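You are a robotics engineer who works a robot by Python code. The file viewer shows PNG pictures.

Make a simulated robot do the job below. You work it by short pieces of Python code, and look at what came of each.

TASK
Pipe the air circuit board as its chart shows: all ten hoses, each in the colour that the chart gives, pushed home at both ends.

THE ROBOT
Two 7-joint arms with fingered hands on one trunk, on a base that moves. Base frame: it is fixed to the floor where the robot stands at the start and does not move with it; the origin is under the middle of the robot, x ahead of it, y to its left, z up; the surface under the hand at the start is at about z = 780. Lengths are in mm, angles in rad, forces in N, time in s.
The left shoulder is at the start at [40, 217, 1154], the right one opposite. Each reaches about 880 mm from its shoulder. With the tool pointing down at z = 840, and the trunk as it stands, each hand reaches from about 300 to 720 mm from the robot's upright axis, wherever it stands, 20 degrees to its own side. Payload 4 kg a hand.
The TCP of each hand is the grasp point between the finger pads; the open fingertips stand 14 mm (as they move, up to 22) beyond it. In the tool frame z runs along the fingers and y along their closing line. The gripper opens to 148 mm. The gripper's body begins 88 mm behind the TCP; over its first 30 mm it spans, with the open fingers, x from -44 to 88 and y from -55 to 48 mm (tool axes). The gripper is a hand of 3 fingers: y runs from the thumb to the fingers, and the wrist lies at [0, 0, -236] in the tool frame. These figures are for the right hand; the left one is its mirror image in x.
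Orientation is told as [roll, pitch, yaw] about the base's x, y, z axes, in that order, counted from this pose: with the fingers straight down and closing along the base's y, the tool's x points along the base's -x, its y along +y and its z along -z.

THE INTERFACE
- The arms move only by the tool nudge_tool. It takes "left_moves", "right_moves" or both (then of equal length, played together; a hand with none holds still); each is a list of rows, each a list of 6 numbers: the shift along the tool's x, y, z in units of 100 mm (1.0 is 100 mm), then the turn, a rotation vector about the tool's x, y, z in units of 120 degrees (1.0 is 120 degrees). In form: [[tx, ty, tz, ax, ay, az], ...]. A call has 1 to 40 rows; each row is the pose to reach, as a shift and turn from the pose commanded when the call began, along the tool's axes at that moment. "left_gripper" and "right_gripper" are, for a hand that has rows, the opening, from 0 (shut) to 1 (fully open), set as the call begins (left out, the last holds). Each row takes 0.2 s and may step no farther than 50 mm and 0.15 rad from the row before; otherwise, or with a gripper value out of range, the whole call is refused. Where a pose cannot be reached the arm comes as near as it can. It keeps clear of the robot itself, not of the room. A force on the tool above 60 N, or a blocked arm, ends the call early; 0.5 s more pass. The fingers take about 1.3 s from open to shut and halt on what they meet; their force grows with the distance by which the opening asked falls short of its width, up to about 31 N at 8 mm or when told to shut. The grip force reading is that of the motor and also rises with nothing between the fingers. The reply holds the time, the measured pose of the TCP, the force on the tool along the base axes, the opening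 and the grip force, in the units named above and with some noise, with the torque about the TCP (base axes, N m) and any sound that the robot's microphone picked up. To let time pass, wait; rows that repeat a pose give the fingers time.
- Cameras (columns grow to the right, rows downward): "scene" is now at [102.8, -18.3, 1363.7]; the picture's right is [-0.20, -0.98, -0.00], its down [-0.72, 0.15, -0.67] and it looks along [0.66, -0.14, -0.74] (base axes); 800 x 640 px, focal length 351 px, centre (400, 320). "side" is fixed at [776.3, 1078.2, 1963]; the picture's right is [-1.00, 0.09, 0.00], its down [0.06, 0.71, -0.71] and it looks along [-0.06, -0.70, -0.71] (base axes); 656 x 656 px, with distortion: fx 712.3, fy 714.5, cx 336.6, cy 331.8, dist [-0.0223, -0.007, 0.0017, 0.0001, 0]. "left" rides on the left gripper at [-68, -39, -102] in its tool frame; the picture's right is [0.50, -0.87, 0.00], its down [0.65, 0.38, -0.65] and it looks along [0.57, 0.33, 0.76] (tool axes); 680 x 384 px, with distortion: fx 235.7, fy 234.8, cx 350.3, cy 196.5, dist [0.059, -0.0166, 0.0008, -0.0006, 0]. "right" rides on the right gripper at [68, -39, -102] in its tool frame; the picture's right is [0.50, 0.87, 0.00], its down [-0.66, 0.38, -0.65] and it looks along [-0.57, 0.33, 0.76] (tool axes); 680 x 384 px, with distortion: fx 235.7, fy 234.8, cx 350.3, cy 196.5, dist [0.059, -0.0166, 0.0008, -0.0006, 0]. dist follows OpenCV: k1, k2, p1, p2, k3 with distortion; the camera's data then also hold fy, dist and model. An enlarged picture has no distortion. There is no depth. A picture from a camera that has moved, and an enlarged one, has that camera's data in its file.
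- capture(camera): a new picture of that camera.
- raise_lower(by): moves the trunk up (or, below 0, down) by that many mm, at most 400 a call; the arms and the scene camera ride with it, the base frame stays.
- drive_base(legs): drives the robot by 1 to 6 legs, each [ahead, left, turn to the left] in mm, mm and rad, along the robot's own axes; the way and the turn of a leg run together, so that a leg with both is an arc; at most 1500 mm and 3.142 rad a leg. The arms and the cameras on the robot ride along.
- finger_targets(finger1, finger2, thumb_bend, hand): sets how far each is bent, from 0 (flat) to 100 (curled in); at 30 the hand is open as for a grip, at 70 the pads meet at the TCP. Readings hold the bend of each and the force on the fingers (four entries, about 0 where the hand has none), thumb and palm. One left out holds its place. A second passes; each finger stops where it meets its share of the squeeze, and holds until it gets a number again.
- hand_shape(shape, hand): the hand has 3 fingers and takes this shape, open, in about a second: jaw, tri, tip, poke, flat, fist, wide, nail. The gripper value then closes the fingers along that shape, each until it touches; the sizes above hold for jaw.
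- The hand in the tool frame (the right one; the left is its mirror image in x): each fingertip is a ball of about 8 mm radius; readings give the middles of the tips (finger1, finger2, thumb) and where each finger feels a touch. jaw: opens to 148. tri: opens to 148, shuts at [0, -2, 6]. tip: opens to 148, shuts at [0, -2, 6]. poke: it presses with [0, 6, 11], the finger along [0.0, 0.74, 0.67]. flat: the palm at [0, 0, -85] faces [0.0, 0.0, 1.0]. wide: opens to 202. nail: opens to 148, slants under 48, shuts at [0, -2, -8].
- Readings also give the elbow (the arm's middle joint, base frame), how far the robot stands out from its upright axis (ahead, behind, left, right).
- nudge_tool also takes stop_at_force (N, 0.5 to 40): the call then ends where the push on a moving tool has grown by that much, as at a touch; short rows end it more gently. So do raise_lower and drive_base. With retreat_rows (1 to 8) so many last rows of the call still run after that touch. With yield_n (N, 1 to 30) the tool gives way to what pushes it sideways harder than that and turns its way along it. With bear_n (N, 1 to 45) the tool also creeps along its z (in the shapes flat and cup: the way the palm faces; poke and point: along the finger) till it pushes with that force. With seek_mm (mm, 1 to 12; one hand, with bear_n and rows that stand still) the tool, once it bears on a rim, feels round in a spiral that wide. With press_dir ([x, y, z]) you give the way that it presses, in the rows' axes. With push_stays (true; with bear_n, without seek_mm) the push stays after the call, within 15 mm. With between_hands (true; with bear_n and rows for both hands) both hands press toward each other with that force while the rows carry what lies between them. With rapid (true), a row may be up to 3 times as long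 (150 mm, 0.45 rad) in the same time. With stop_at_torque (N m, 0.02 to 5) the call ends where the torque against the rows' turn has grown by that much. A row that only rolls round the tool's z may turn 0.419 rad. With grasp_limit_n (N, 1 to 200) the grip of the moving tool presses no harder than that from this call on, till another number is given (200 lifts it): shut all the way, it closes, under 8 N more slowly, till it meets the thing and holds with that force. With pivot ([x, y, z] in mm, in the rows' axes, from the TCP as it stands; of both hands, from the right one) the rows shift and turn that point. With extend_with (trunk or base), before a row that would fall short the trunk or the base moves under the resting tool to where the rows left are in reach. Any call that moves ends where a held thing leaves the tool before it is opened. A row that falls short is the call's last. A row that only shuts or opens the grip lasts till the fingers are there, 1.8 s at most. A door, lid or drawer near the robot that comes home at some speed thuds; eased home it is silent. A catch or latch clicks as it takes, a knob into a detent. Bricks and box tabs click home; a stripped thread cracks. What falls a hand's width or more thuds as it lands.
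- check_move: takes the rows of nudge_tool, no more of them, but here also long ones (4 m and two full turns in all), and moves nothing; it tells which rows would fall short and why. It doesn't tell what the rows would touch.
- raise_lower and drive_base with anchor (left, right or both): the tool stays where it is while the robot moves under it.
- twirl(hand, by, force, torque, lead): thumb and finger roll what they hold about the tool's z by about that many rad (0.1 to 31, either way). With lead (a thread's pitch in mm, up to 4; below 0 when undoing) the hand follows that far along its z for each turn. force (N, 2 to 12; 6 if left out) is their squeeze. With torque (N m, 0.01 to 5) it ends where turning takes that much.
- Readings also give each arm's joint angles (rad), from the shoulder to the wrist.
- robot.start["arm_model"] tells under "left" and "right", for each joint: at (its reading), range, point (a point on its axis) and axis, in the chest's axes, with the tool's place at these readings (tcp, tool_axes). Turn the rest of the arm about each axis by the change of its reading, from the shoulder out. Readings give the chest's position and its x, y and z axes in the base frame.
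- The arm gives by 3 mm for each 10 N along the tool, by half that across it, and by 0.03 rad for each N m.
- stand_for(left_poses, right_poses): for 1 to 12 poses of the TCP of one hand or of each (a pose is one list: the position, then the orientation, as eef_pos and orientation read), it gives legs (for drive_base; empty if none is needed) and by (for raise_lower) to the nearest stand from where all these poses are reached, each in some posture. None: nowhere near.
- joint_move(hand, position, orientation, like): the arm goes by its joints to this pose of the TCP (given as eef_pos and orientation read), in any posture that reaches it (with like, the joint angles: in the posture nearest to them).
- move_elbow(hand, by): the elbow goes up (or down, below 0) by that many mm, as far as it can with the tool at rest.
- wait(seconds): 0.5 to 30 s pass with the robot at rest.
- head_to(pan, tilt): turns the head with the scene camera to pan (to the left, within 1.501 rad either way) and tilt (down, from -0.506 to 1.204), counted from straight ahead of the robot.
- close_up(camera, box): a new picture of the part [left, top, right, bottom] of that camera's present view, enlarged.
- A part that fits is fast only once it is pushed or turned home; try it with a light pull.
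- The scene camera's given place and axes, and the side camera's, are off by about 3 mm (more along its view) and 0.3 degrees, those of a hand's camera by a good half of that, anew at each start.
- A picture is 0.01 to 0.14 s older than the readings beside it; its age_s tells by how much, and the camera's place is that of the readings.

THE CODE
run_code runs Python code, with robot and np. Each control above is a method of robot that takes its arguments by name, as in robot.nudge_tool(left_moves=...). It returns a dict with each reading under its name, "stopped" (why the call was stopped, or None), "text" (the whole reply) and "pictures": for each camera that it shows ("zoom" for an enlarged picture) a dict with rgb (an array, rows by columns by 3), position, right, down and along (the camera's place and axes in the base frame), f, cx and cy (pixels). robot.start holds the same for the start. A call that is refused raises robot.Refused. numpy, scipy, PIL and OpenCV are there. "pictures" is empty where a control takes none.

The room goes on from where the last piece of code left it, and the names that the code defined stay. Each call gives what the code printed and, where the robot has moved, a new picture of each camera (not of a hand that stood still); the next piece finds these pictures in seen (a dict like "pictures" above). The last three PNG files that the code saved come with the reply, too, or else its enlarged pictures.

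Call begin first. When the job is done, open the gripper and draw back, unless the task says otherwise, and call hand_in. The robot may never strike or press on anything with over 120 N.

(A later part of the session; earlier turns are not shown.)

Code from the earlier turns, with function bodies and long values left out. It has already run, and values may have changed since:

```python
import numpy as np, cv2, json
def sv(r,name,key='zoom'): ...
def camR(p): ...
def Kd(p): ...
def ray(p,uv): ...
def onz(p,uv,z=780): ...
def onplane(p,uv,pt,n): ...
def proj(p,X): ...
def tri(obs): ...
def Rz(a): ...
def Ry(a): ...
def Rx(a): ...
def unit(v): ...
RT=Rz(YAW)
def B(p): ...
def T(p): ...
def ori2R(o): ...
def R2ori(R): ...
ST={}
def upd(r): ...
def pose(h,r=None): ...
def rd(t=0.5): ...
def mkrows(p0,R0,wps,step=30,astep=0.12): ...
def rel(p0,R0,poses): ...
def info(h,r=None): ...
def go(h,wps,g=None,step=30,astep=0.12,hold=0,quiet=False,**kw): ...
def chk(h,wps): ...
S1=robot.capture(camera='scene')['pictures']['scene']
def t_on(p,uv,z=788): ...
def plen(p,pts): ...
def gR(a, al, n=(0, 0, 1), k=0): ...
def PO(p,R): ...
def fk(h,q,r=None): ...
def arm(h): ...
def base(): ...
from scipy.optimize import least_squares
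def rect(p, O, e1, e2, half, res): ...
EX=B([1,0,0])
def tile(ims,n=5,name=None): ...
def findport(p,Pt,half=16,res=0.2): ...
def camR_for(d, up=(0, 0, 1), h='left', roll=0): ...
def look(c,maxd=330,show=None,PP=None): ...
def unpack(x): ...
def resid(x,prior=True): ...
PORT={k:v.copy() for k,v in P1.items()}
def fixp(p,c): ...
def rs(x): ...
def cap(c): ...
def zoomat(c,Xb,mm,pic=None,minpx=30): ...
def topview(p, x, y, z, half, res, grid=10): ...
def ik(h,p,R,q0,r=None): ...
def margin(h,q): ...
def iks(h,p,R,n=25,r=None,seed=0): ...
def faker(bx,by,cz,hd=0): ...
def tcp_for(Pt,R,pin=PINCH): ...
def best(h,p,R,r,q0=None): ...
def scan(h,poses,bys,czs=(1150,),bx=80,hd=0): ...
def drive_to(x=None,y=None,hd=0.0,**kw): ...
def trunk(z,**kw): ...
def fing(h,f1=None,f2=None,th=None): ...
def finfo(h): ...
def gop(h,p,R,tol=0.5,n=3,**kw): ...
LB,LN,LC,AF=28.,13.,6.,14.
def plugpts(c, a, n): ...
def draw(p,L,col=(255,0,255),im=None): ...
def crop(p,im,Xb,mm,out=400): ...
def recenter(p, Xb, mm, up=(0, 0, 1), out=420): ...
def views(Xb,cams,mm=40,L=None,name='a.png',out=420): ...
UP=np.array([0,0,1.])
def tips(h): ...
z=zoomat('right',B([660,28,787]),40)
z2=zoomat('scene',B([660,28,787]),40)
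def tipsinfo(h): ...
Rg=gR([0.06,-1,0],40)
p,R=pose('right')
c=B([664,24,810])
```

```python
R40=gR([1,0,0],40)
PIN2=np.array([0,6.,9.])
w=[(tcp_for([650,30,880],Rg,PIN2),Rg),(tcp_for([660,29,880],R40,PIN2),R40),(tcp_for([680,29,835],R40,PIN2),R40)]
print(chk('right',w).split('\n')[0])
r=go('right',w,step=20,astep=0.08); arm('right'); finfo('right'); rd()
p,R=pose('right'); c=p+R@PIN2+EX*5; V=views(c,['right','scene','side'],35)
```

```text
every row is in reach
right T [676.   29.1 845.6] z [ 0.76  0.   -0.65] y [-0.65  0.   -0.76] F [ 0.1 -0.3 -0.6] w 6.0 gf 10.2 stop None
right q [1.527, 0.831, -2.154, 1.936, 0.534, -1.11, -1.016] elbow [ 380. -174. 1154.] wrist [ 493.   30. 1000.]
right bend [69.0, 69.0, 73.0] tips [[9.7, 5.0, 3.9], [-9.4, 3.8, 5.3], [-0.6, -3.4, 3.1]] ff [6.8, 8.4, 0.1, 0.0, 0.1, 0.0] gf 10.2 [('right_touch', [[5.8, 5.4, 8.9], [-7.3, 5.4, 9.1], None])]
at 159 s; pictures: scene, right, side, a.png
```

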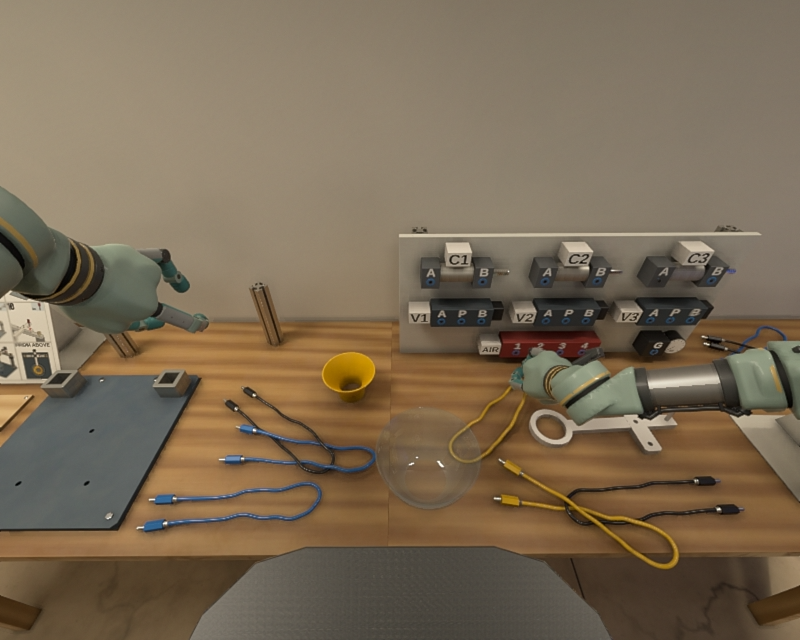

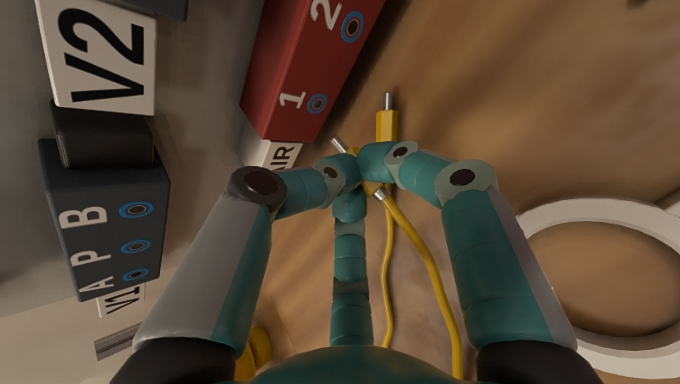

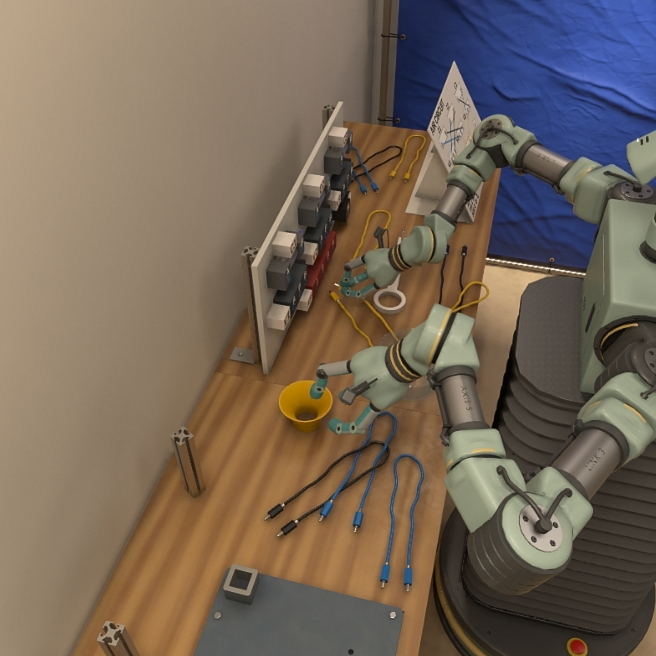

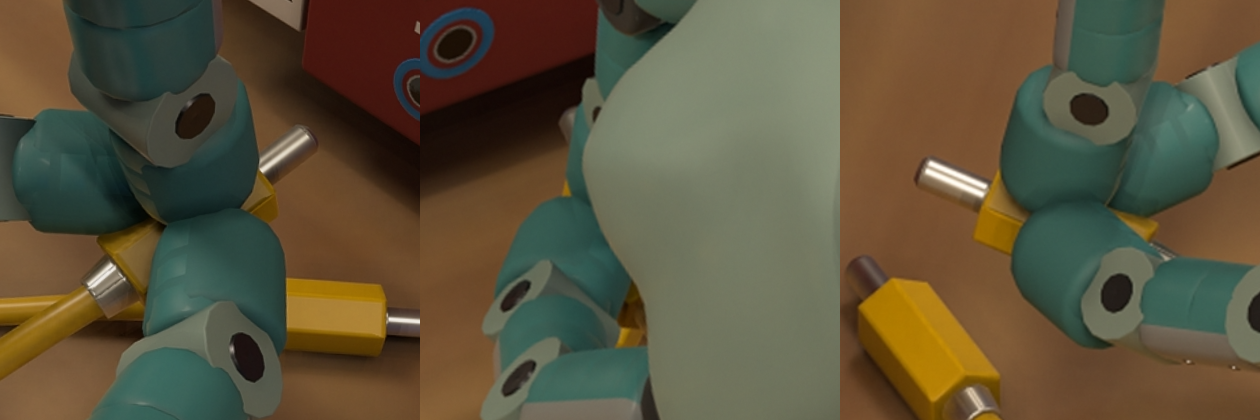

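```python
z=robot.close_up(camera='scene',box=[370,350,570,510]); sv(z,'a.png')
z=robot.close_up(camera='left',box=[270,170,490,384]); sv(z,'b.png')
X,e=tri([(V['right'],(309,134)),(V['side'],(80,170))]); print(T(X),e, R.T@(X-p))
for nm,uv in (('nose',(309,134)),('crimp',(93,293))):
    Y=onplane(V['right'],uv,p,R[:,0]); print(nm,T(Y),R.T@(Y-p))
Y=onplane(V['side'],(80,170),p,R[:,0]); print(T(Y),R.T@(Y-p))
print('bowl rim in S1',t_on(S1,(195,455),870),t_on(S1,(300,445),870), 'now',t_on(cap('scene'),(377,455),870),t_on(cap('scene'),(481,455),870))
```

```text
[706.84  27.79 838.14] [0.0, 0.0] [  1.2  -14.38  28.06]
nose [708.5   29.   836.17] [  0.   -13.95  30.6 ]
crimp [659.44  28.99 835.45] [-0.   18.42 -6.27]
[706.49  28.98 839.2 ] [  0.   -14.96  27.11]
bowl rim in S1 [463.96 338.83 870.  ] [483.27 169.91 870.  ] now [476.59 331.17 870.  ] [475.36 165.65 870.  ]
at 159 s; pictures: a.png, b.png
```

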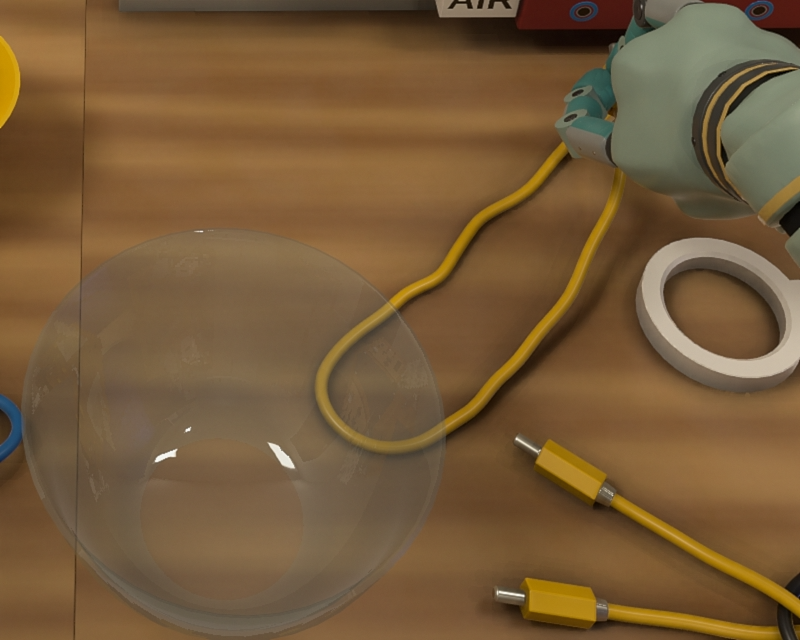

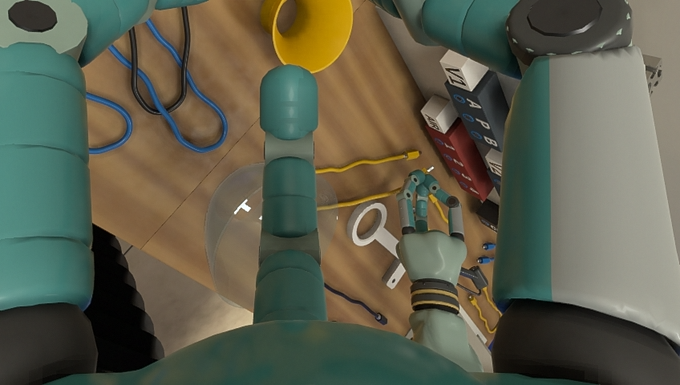

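```python
HOLD={}
HOLD['right']=dict(nose=np.array([1.0,-14.3,28.4]),ax=unit([0,-31.9,35.7]))
def Rins(h,yaw=0,pitch=0):
    # tool orientation that makes the held plug point into the board, thumb side up
    ax=HOLD[h]['ax']; s=unit(np.array([1.,0,0])-ax*ax[0]); 
    M=np.array([ax,s,np.cross(ax,s)]).T
    a=Rz(yaw)@Ry(pitch)@unit([1,-0.003,0]); sw=unit(np.cross(a,[0,0,1.]))
    return RT@np.array([a,sw,np.cross(a,sw)]).T@M.T
def nose(h):
    p,R=pose(h); return T(p+R@HOLD[h]['nose'])
def nose_to(h,Pt,R,**kw): return gop(h,B(Pt)-R@HOLD[h]['nose'],R,**kw)
def plugL(h):
    p,R=pose(h); a=R@HOLD[h]['ax']; return plugpts(p+R@HOLD[h]['nose']-a*(LN+LB/2),a,UP)
def portL(k):
    return [[B(PORT[k]+[0,r*np.cos(t),r*np.sin(t)]) for t in np.linspace(0,2*np.pi,25)] for r in (3.5,7.8)]
Ri=Rins('right'); nose_to('right',PORT['A1']-[4,0,0],Ri,step=10); rd(); print(nose('right'))
V=views(B(PORT['A1']-[8,0,0]),['right','side','left'],22,plugL('right')[-3:]+portL('A1'))
```

```text
[744.29  28.74 821.12]
at 163 s; pictures: scene, right, side, a.png
```

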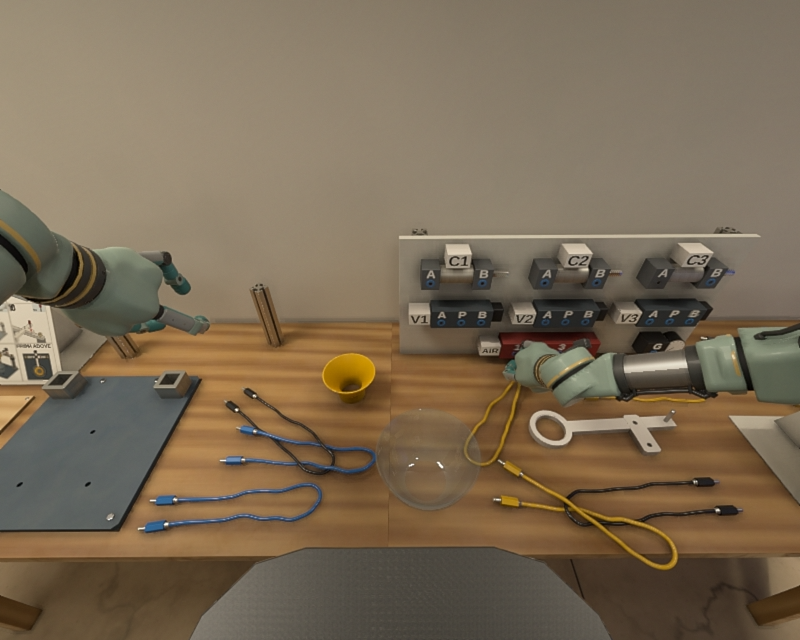

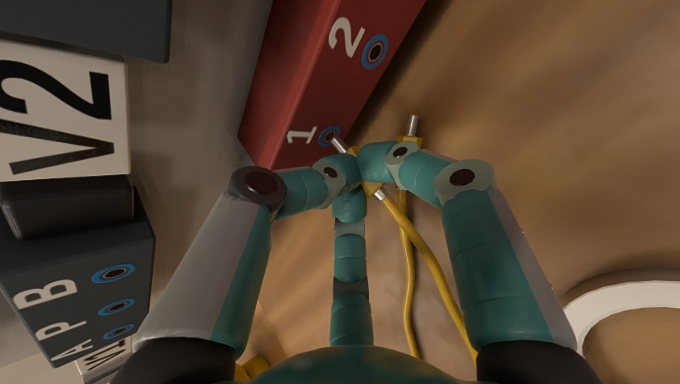

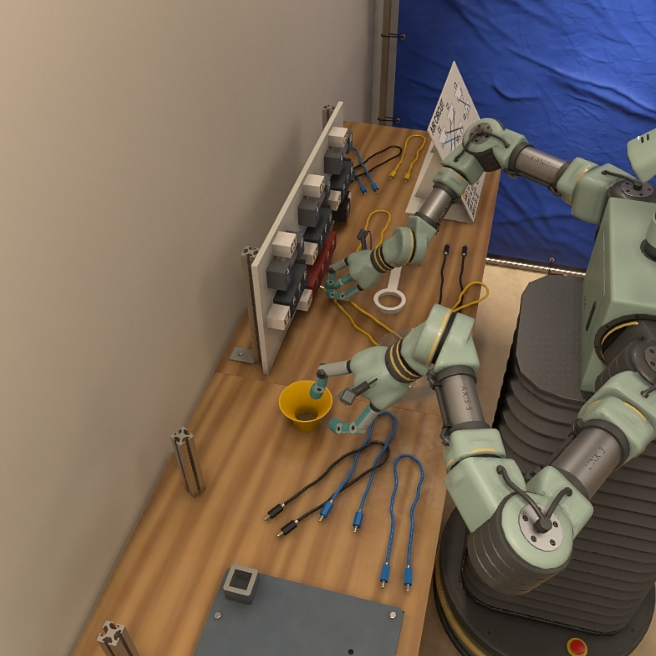

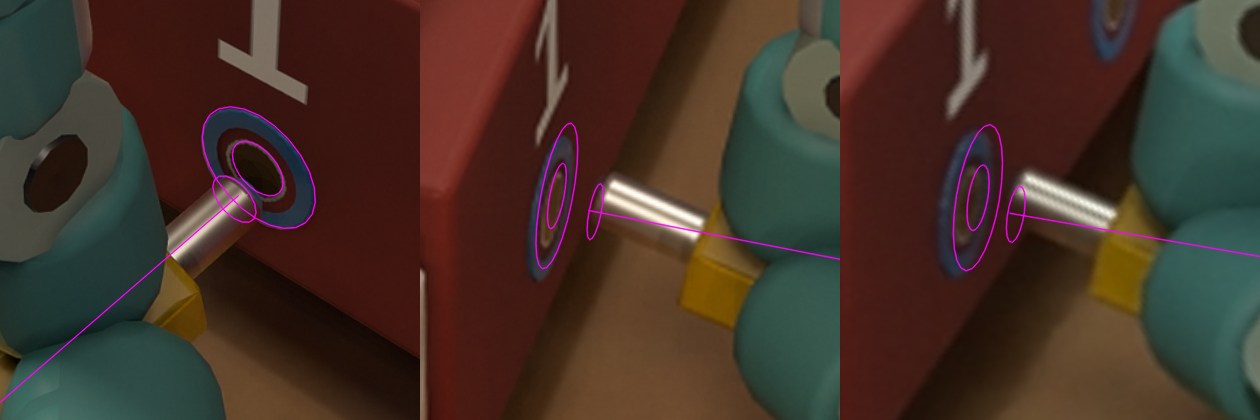

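```python
def linefit(obs):
    # obs: list of (pic, uv1, uv2) -> direction (base) from uv1 to uv2
    N=[]
    for p,a,b in obs:
        o,v1=ray(p,a); _,v2=ray(p,b); N.append(unit(np.cross(v1,v2)))
    d=np.linalg.svd(np.array(N))[2][-1]
    return d*np.sign(d@(v2-v1))
d=linefit([(V['right'],(176,254),(232,196)),(V['side'],(284,231),(190,194))]); print(T(d))
p,R=pose('right'); V=views(B(nose('right')-[22,0,0]),['right','side','left'],32,out=480)
finfo('right')
```

```text
[ 0.98 -0.04  0.22]
right bend [69.0, 69.0, 73.0] tips [[9.7, 5.0, 3.9], [-9.4, 3.8, 5.3], [-0.6, -3.4, 3.1]] ff [7.0, 8.4, 0.0, 0.1, 0.0, 0.1] gf 10.0 [('right_touch', [[6.4, 4.8, 8.9], [-5.6, 4.9, 9.3], None])]
at 163 s; pictures: a.png
```

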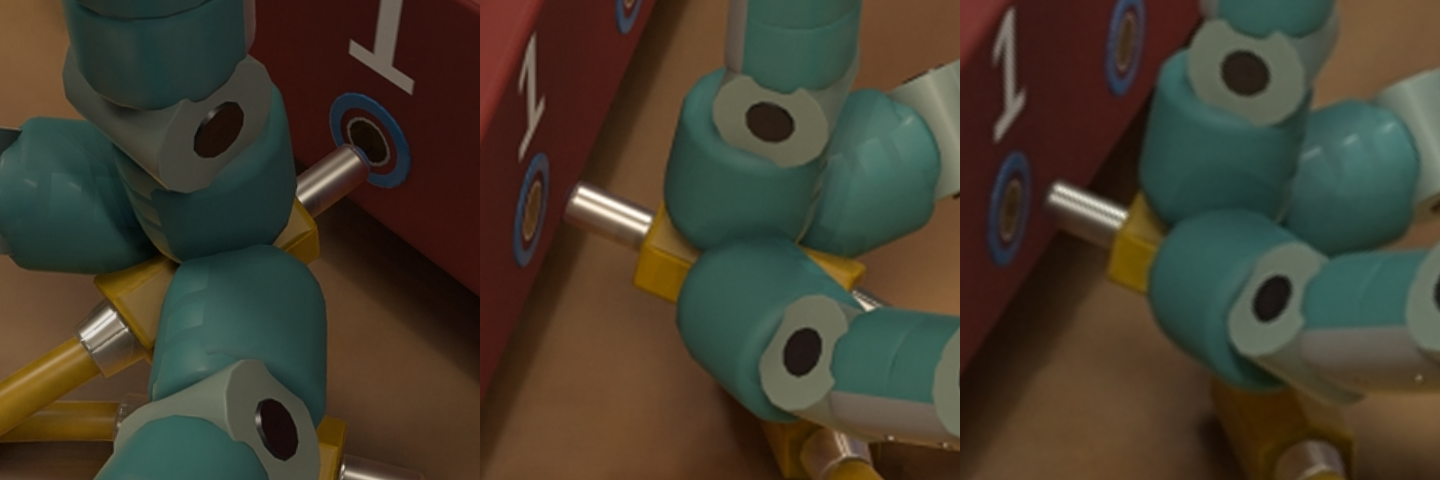

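```python
def fitplug(h,obs,pin=None,setit=True):
    # obs: (pic, uv, s) with s the distance behind the nose tip, or s=None for a point anywhere on the axis
    p,R=pose(h); H=HOLD.get(h,dict(nose=np.array([0,-14,28.]),ax=unit([0,-0.67,0.74])))
    def f(x):
        n=p+R@x[:3]; a=R@unit(x[3:]); out=[np.linalg.norm(x[3:])-1]
        for pic,uv,s in obs:
            o,v=ray(pic,uv)
            if s is None: out.append((n-o)@unit(np.cross(v,a)))
            else: out+=list(np.cross(n-a*s-o,v))
        if pin is not None:
            al=unit(x[3:]); d=pin-x[:3]; d=d-al*(d@al); out+=[d[0]*0.7,d[1]*0.1,d[2]*0.1]
        return np.array(out)
    s=least_squares(f,np.r_[H['nose'],H['ax']]); H=dict(nose=s.x[:3],ax=unit(s.x[3:]))
    print('nose',H['nose'],'ax',H['ax'],'world',T(p+R@H['nose']),T(R@H['ax']),'res',np.abs(s.fun).max().round(2))
    if setit: HOLD[h]=H
    return H
def shifted(pic,Xb,uv):
    q=dict(pic); d=np.array(uv,float)-proj(pic,Xb); q['cx']=pic['cx']+d[0]; q['cy']=pic['cy']+d[1]; print('shift px',d); return q
Vr=shifted(V['right'],B(PORT['A1']),(369,141)); Vs=shifted(V['side'],B(PORT['A1']),(52,209)); Vl=shifted(V['left'],B(PORT['A1']),(49,209))
fitplug('right',[(Vr,(354,160),0),(Vr,(93,347),47)],pin=np.array([0,5,9.]),setit=False)
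fitplug('right',[(Vr,(354,160),0),(Vr,(93,347),47),(Vs,(92,200),0),(Vs,(166,232),13),(Vl,(93,197),0)],pin=np.array([0,5,9.]))
L=plugL('right'); tile([draw(v,L) for v in (Vr,Vs,Vl)],3,'a.png'); print(PORT['A1'])
```

```text
shift px [-0.72  0.6 ]
shift px [-4.55  9.29]
shift px [-10.37   5.62]
nose [  0.38 -14.08  30.1 ] ax [ 0.01 -0.69  0.73] world [745.41  29.35 819.83] [ 1.   -0.02  0.03] res 0.05
nose [  2.96 -15.68  26.22] ax [ 0.1  -0.77  0.63] world [743.58  26.77 823.6 ] [ 0.98 -0.1   0.16] res 1.3
[747.73  28.9  822.46]
at 163 s; pictures: a.png
```

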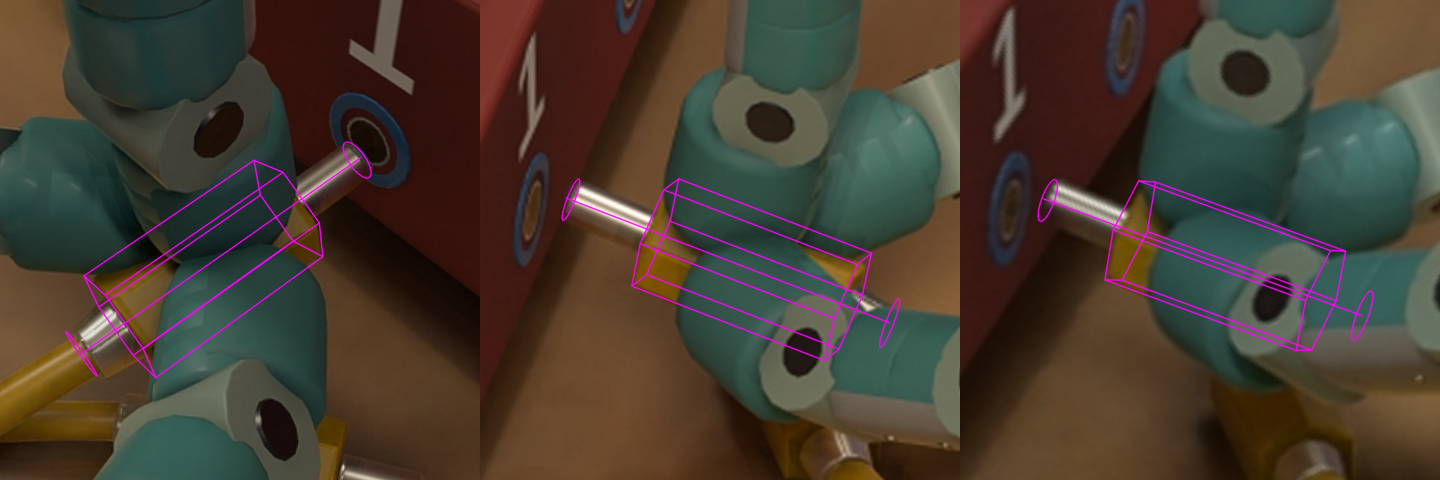

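```python
LN=12.
fitplug('right',[(Vr,(354,160),0),(Vr,(93,347),46)],pin=np.array([0,5,9.]),setit=False)
fitplug('right',[(Vr,(354,160),0.4),(Vr,(93,347),46),(Vs,(92,200),0.4),(Vs,(166,232),12),(Vl,(93,197),0.4)],pin=np.array([0,5,9.]))
Ri=Rins('right'); print(T(Ri[:,2]))
nose_to('right',PORT['A1']-[4,0,0],Ri,step=10); rd(); print(nose('right'))
V=views(B(nose('right')-[18,0,0]),['right','side'],32,plugL('right')+portL('A1'),out=480)
```

```text
nose [  1.07 -14.36  28.67] ax [ 0.04 -0.72  0.7 ] world [744.53  28.66 820.98] [ 1.   -0.04  0.07] res 0.05
nose [  2.95 -15.7   25.89] ax [ 0.11 -0.79  0.6 ] world [743.34  26.79 823.83] [ 0.98 -0.11  0.19] res 0.78
[ 0.6   0.07 -0.79]
[743.05  27.73 822.05]
at 167 s; pictures: scene, right, side, a.png
```

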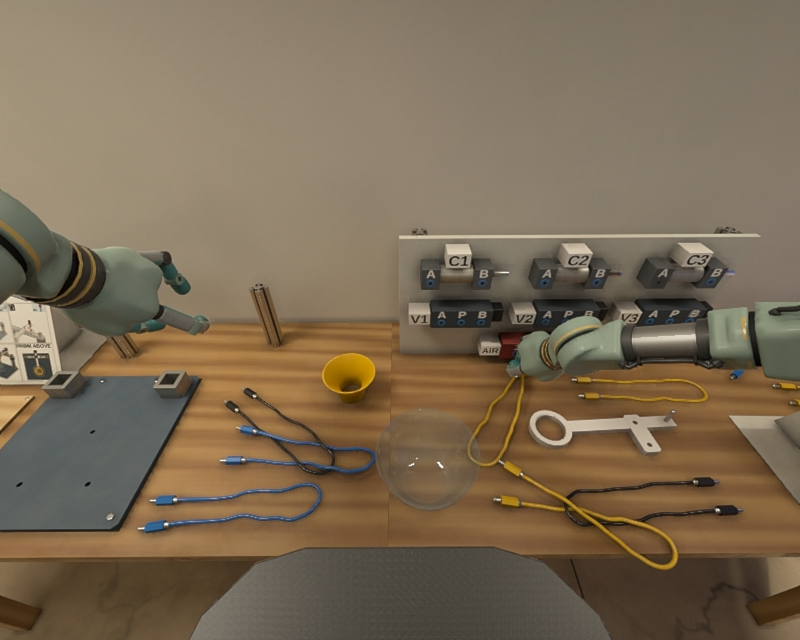

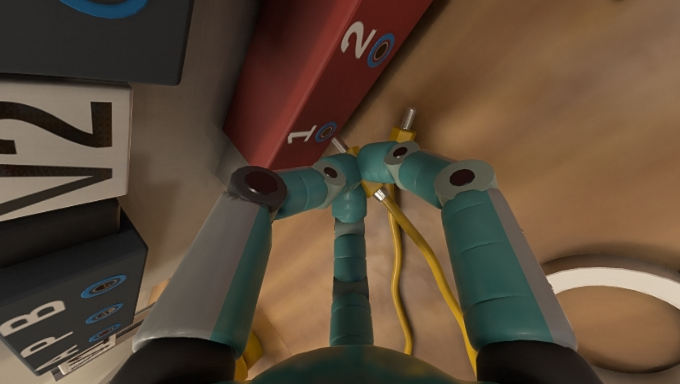

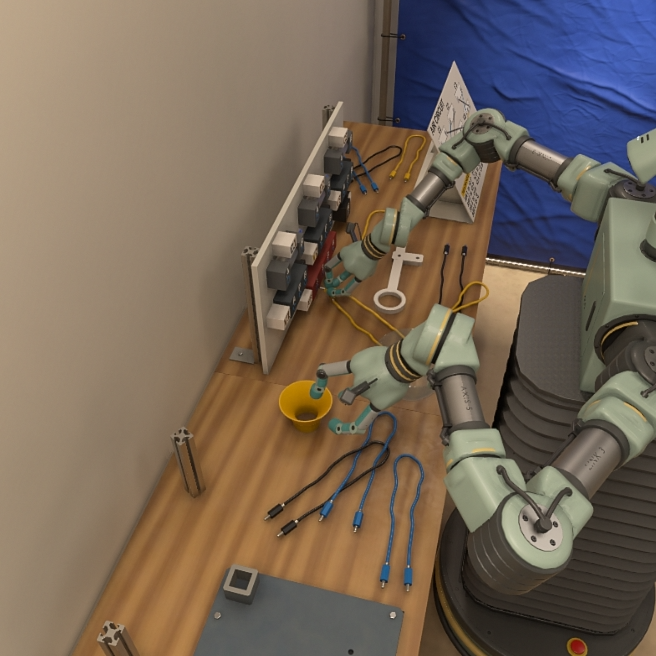

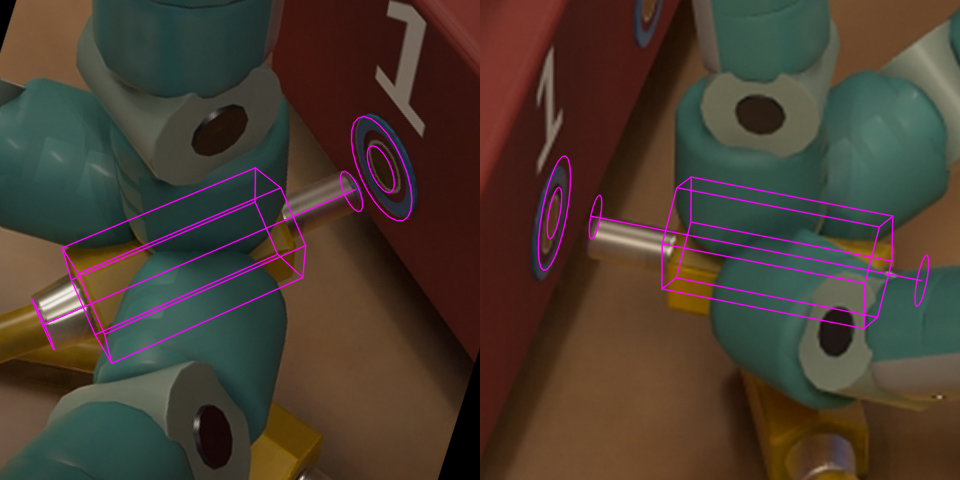

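```python
Vr=shifted(V['right'],B(PORT['A1']),(385,167)); Vs=shifted(V['side'],B(PORT['A1']),(69,226))
fitplug('right',[(Vr,(351,192),0.4),(Vr,(47,322),46),(Vs,(113,240),0.4),(Vs,(193,254),12)],pin=np.array([0,5,9.]))
def mv(h,d,**kw):
    p,R=pose(h); return go(h,[(p+B(d),R)],quiet=True,**kw)
d=PORT['A1']-[2,0,0]-nose('right'); print(d); mv('right',d,hold=2); rd(); print(nose('right'))
V=views(B(PORT['A1']-[6,0,0]),['right','side'],16,None,out=480)
```

```text
shift px [ 4.46 -2.31]
shift px [-5.48 12.85]
nose [  2.29 -14.5   26.75] ax [ 0.09 -0.76  0.64] world [742.57  28.34 820.63] [ 1.    0.01 -0.04] res 0.29
[3.16 0.56 1.83]
[745.02  29.84 822.13]
at 168 s; pictures: scene, right, side, a.png
```

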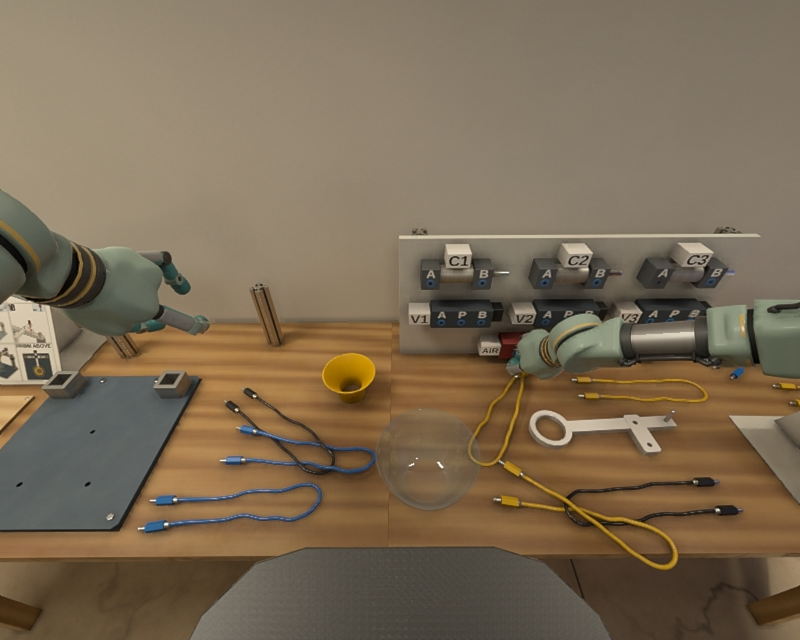

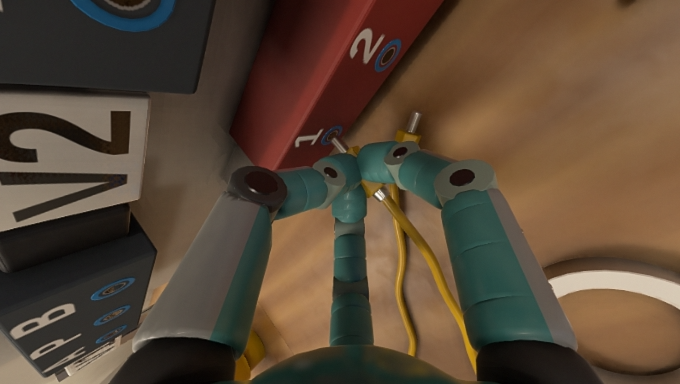

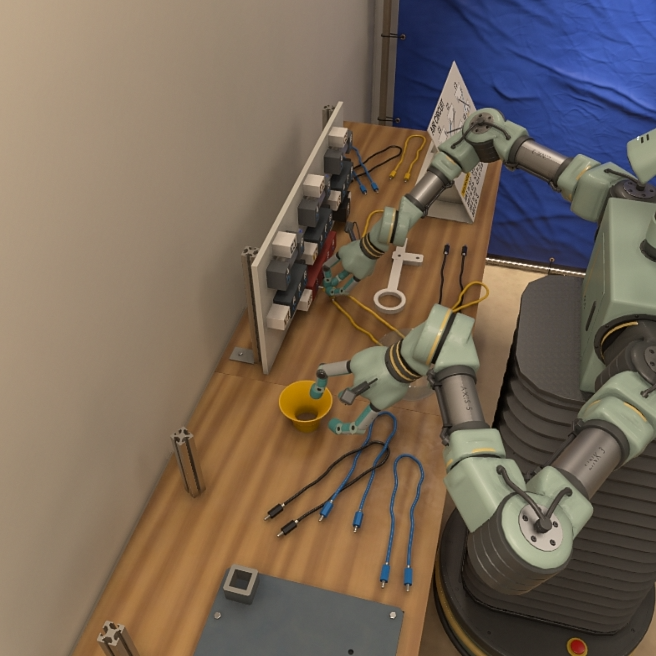

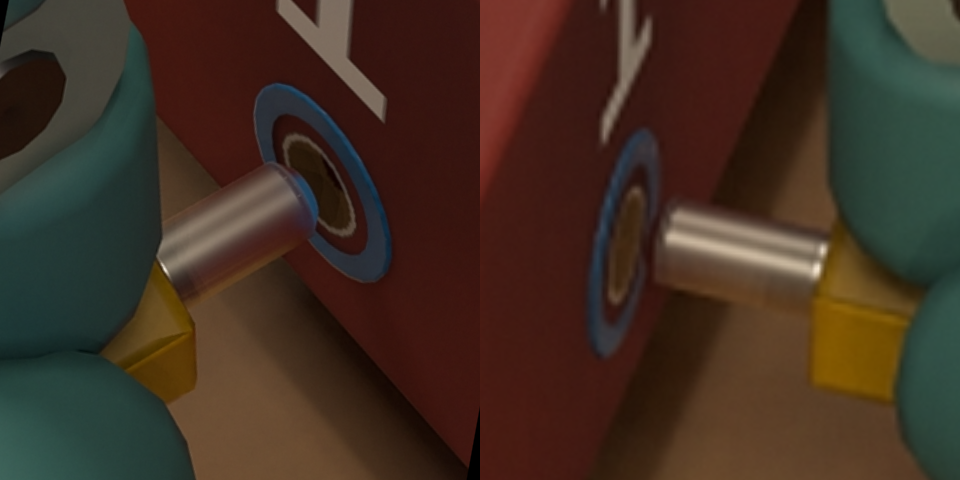

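```python
def nud(h,d,n=1,hold=2,**kw):
    # shift from the commanded pose by d (table frame), in n rows
    R=pose(h)[1]; v=R.T@B(d)/100
    rows=[[float(x) for x in v*(i+1)/n]+[0,0,0] for i in range(n)]; rows+=[rows[-1]]*hold
    return upd(robot.nudge_tool(**{h+'_moves':rows},**kw))
def F(h):
    r=ST['r']; return T(r.get(h+'_mean force',r[h+'_ft_force']))
def extra(r): return [l for l in r['text'].split('\n') if any(w in l for w in ('sound','click','heard','snap','thud','microphone'))]
for i in range(9):
    r=nud('right',[2,0,0],hold=3); print(i,nose('right')-PORT['A1'],F('right').round(1),r['right_finger forces'][:5],r['stopped'],extra(r))
    if F('right')[0]<-7 or r['stopped']: break
V=views(B(PORT['A1']-[10,0,0]),['right','side'],24,None,out=480)
```

```text
0 [0.34 1.9  0.17] [ 0.2  0.1 -0.4] [7.3, 8.4, 0.0, 0.0, 0.0] None []
1 [2.78 1.6  0.37] [-0.6 -0.3 -0.3] [7.3, 8.5, 0.0, 0.0, 0.0] None []
2 [3.99 0.86 0.47] [-1.6  0.2 -0.5] [7.2, 8.5, 0.0, 0.0, 0.1] None []
3 [4.36 0.94 1.08] [-2.9  0.6 -0.4] [7.6, 8.6, 0.0, 0.0, 0.0] None []
4 [ 7.63 -0.16  0.34] [-3.7  0.2 -0.1] [7.7, 8.5, 0.0, 0.0, 0.1] None []
5 [8.31 0.79 0.76] [-4.6  0.3  0.1] [8.0, 8.6, 0.1, 0.0, 0.1] None []
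6 [ 8.95  1.4  -0.57] [-5.5  0.6 -0.2] [8.2, 8.7, 0.0, 0.0, 0.1] None []
7 [11.5   0.56  0.51] [-5.8  0.7  0.1] [8.8, 9.5, 0.1, 0.0, 0.0] None []
8 [12.96  0.33  0.51] [-6.1  0.3 -0.7] [9.2, 9.6, 0.1, 0.0, 0.0] None []
at 177 s; pictures: scene, right, side, a.png
```

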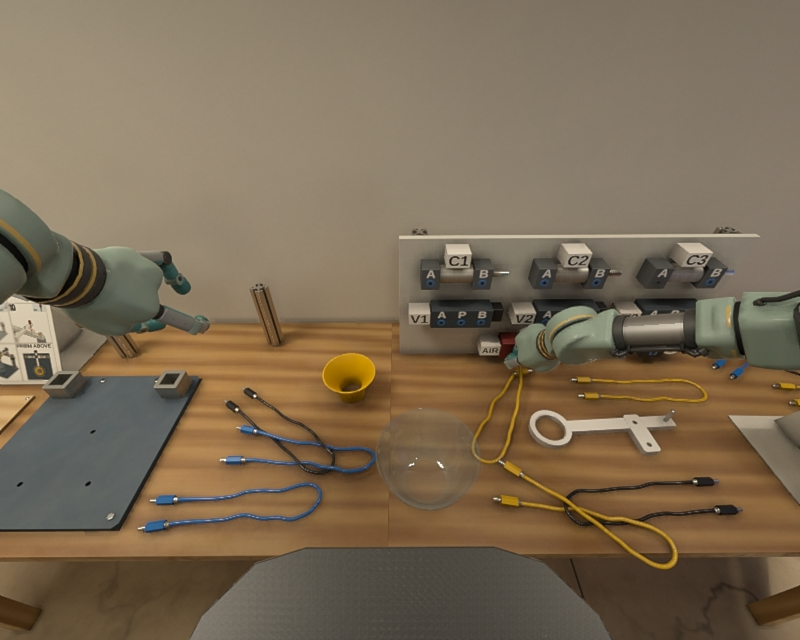

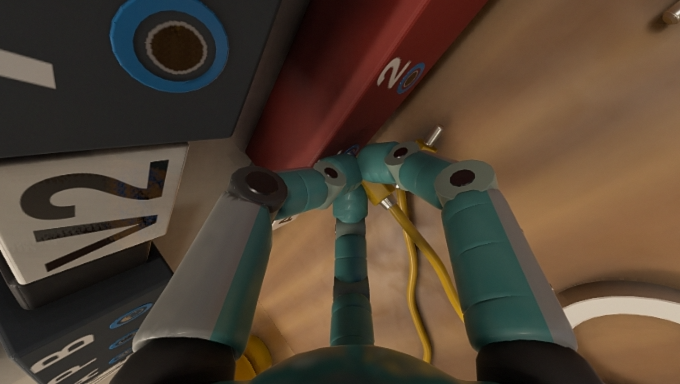

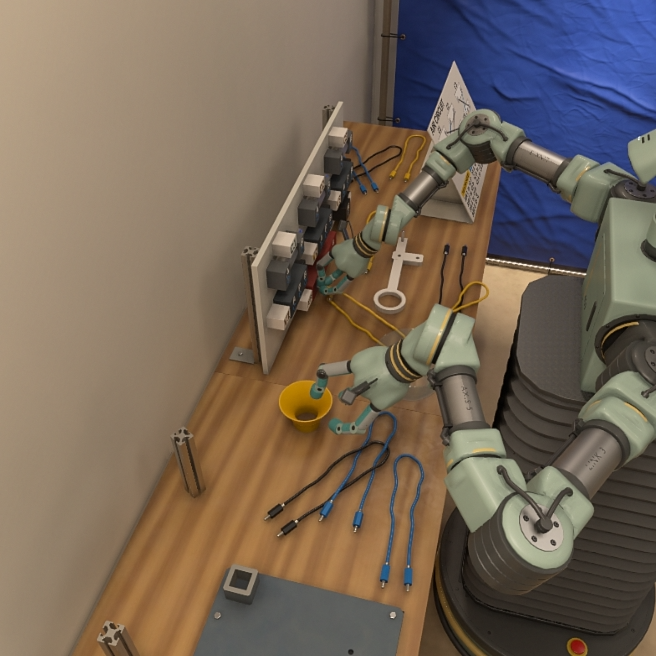

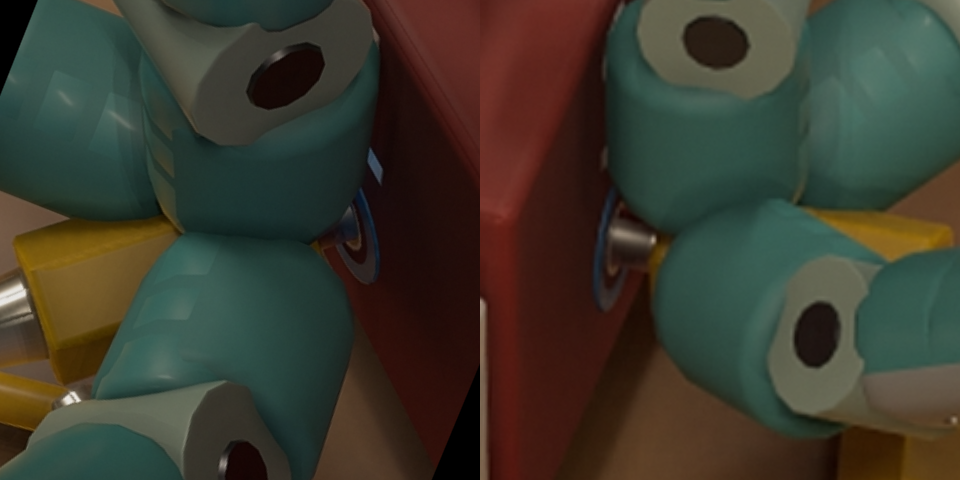

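```python
finfo('right')
r=nud('right',[-4,0,0],n=2); print(F('right'))
r=nud('right',[0,0,0],hold=4,right_gripper=0.17); print(r['stopped'],F('right')); finfo('right')
r=nud('right',[-14,0,0],n=4); print(r['stopped'],F('right')); 
V=views(B(PORT['A1']-[18,0,0]),['right','side'],32,None,out=480)
```

```text
right bend [69.0, 69.0, 73.0] tips [[9.7, 5.0, 3.9], [-9.7, 4.8, 5.3], [0.7, -2.0, 3.1]] ff [9.2, 9.6, 0.1, 0.0, 0.0, 0.0] gf 10.2 [('right_touch', [[5.9, 6.3, 8.4], [-6.1, 6.0, 10.2], None])]
[ 0.02 -0.34 -1.21]
None [-8.35 -0.17 -1.75]
right bend [63.0, 63.0, 63.0] tips [[18.3, 11.6, 6.5], [-17.3, 10.7, 6.2], [-1.0, -16.7, 5.2]] ff [0.0, 0.0, 0.0, 0.0, 16.0, 0.1] gf 0.0 [('right_touch', [None, None, [4.8, -24.2, 8.2]])]
None [-5.14 -0.46 -1.65]
at 182 s; pictures: scene, right, side, a.png
```

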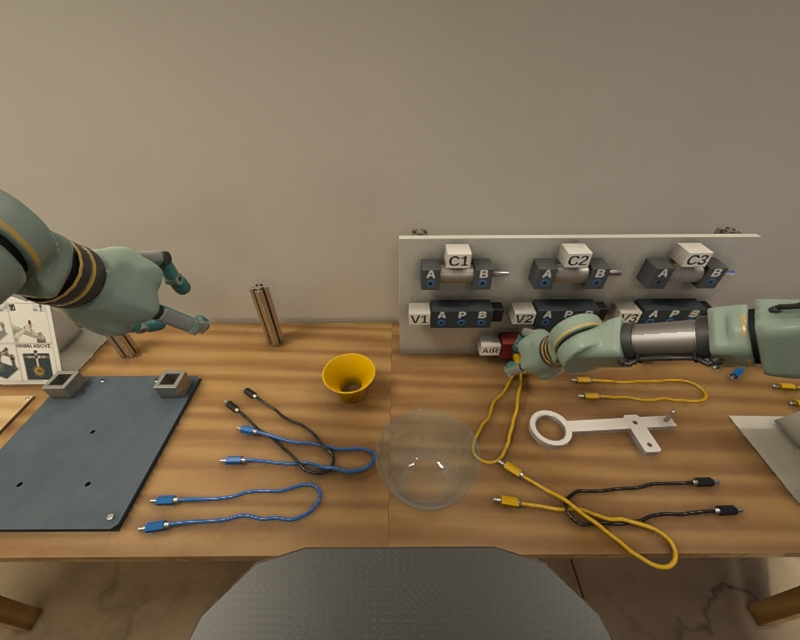

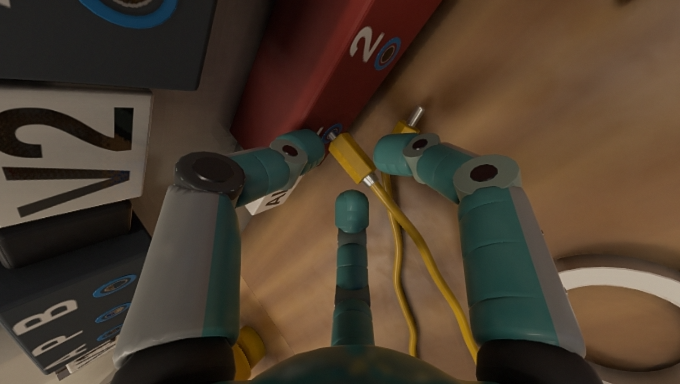

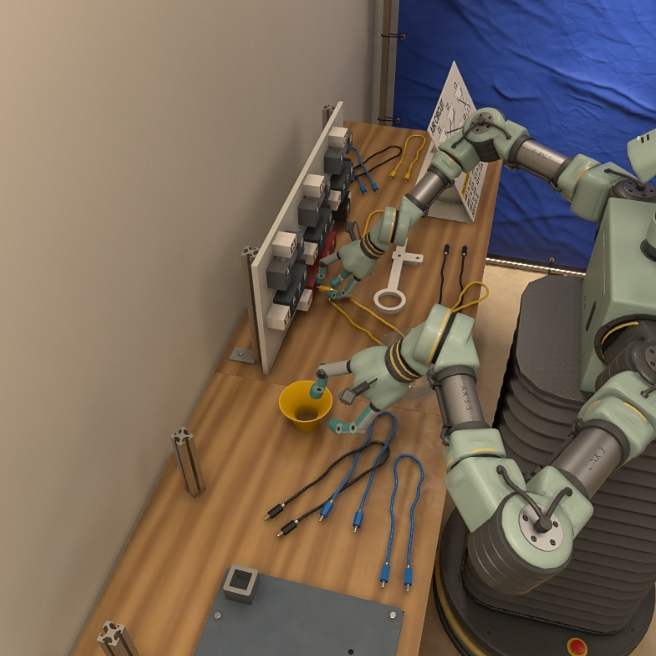

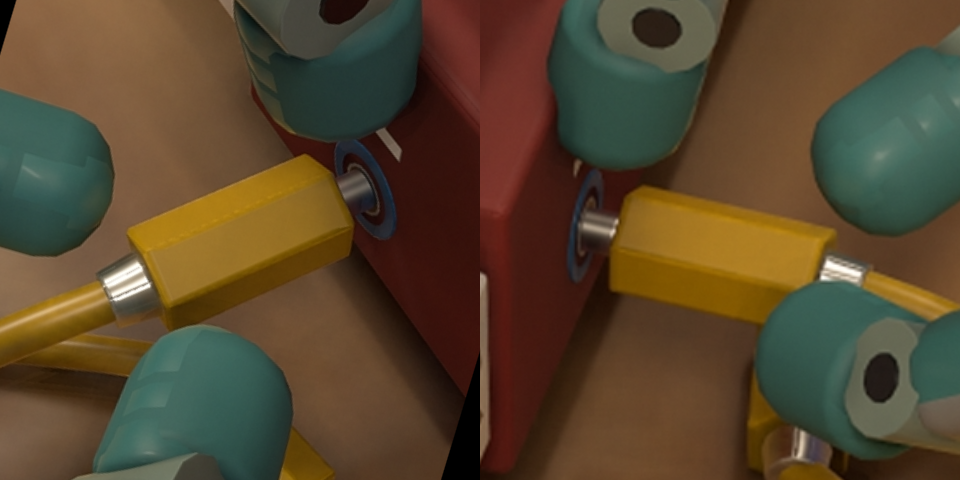

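```python
r=nud('right',[-12,0,0],n=3); print(F('right'))
R25=gR([1,0,0],25); CC=np.array([0,0,6.])
gop('right',tcp_for(PORT['A1']+[-5-24,0,0],R25,CC),R25,step=10,astep=0.06); info('right'); arm('right')
r=nud('right',[0,0,0],hold=6,right_gripper=0.0,grasp_limit_n=200); print(r['stopped'],F('right')); finfo('right'); tipsinfo('right')
V=views(B(PORT['A1']-[18,0,0]),['right','side'],32,None,out=480)
```

```text
[ 0.16  0.31 -0.12]
right T [713.   28.7 825.9] z [ 0.91  0.   -0.42] y [-0.42 -0.   -0.91] F [-0.7  0.1 -0.4] w 26.1 gf 0.1 stop None
right q [1.175, 0.82, -1.868, 1.761, 0.082, -1.127, -0.93] elbow [ 363. -168. 1073.] wrist [497.  30. 929.]
None [-0.05  0.08  0.33]
right bend [70.0, 67.0, 69.0] tips [[9.4, 2.1, 4.5], [-13.0, 8.4, 5.1], [0.2, -6.3, 4.9]] ff [17.8, 20.7, 0.1, 0.1, 14.3, 0.0] gf 21.8 [('right_touch', [[4.8, 2.6, 7.0], [-9.2, 4.9, 7.4], [1.2, -2.4, 6.8]])]
  tipsT [[715.7, 19.6, 821.9], [713.4, 42.0, 815.9], [719.5, 28.8, 829.4]] touchT [[717.7, 24.2, 820.4], [717.0, 38.2, 818.2], [719.6, 27.8, 825.0]]
at 191 s; pictures: scene, right, side, a.png
```

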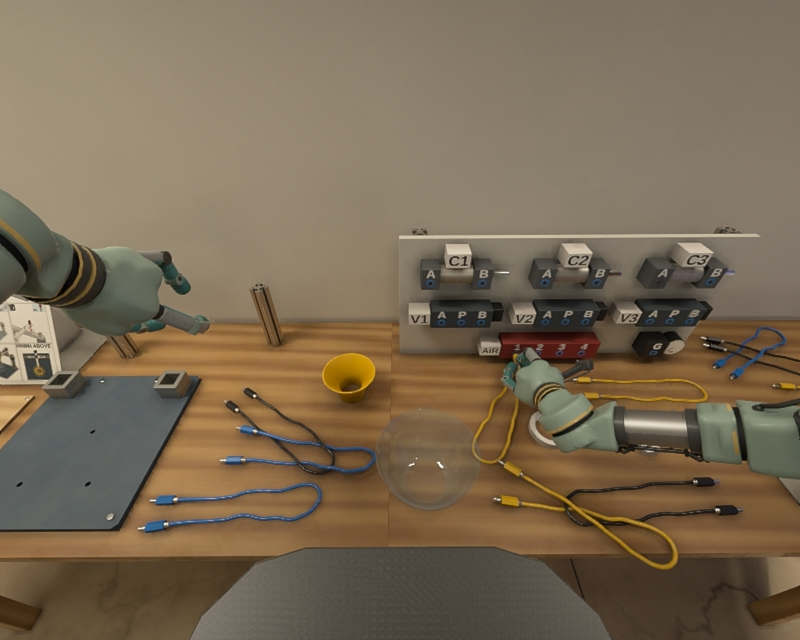

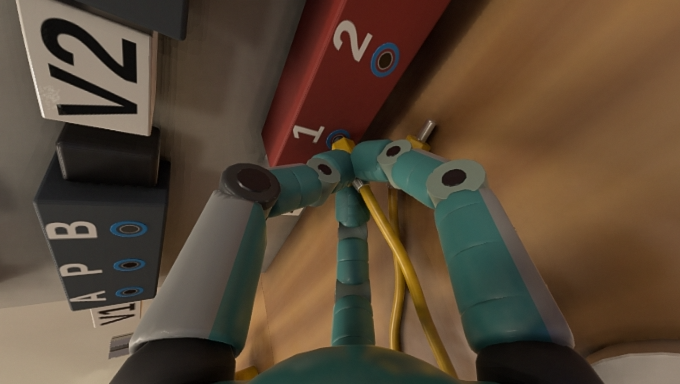

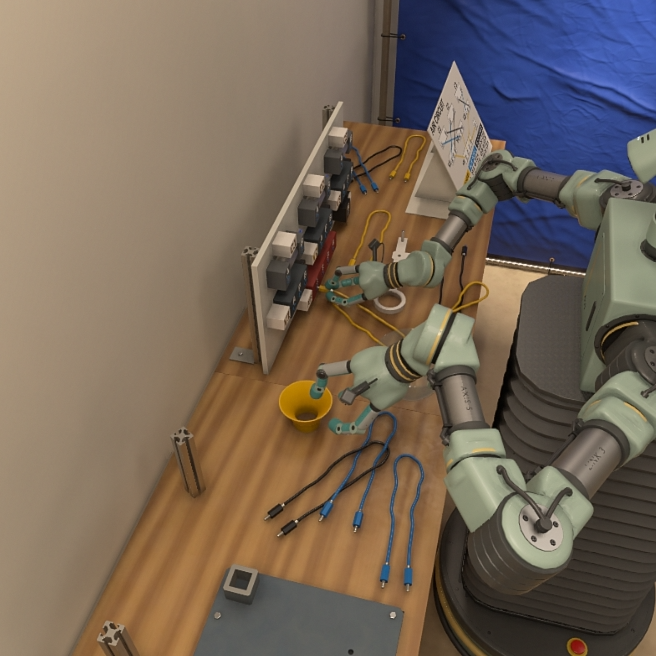

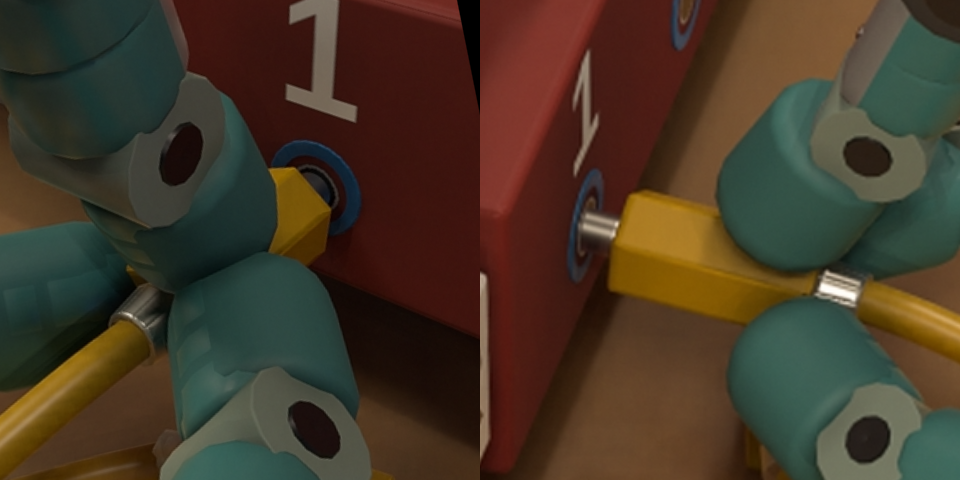

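```python
p0=T(pose('right')[0])
for i in range(9):
    r=nud('right',[2,0,0],hold=2); print(i,(T(pose('right')[0])-p0).round(1),F('right').round(1),r['right_finger forces'][:5],r['stopped'],extra(r))
    if F('right')[0]<-22 or r['stopped'] or extra(r): break
V=views(B(PORT['A1']-[18,0,0]),['right','side'],32,None,out=480)
```

```text
0 [0.  0.5 0.4] [-2.8 -0.3  1.2] [26.8, 30.8, 0.0, 0.0, 21.2] None []
1 [0.2 0.5 0.5] [-6.4 -0.5  1.1] [27.6, 32.5, 0.0, 0.0, 20.8] None []
2 [0.4 0.6 0.5] [-9.2 -1.2  1.6] [29.2, 34.0, 0.0, 0.1, 20.3] None []
3 [-0.6  1.1  0. ] [-13.6  -0.7   2.5] [30.7, 36.2, 0.0, 0.0, 21.0] None []
4 [-0.3  1.1  0. ] [-18.   -1.3   3.8] [32.4, 35.8, 0.0, 0.0, 25.9] None []
5 [ 1.7 -0.6 -0.4] [-20.4  -1.3   4. ] [32.8, 35.8, 0.1, 0.0, 30.0] None []
6 [ 2.3 -0.7 -0.2] [-24.7  -1.9   5.3] [33.1, 36.2, 0.0, 0.0, 31.8] None []
at 197 s; pictures: scene, side, a.png
```

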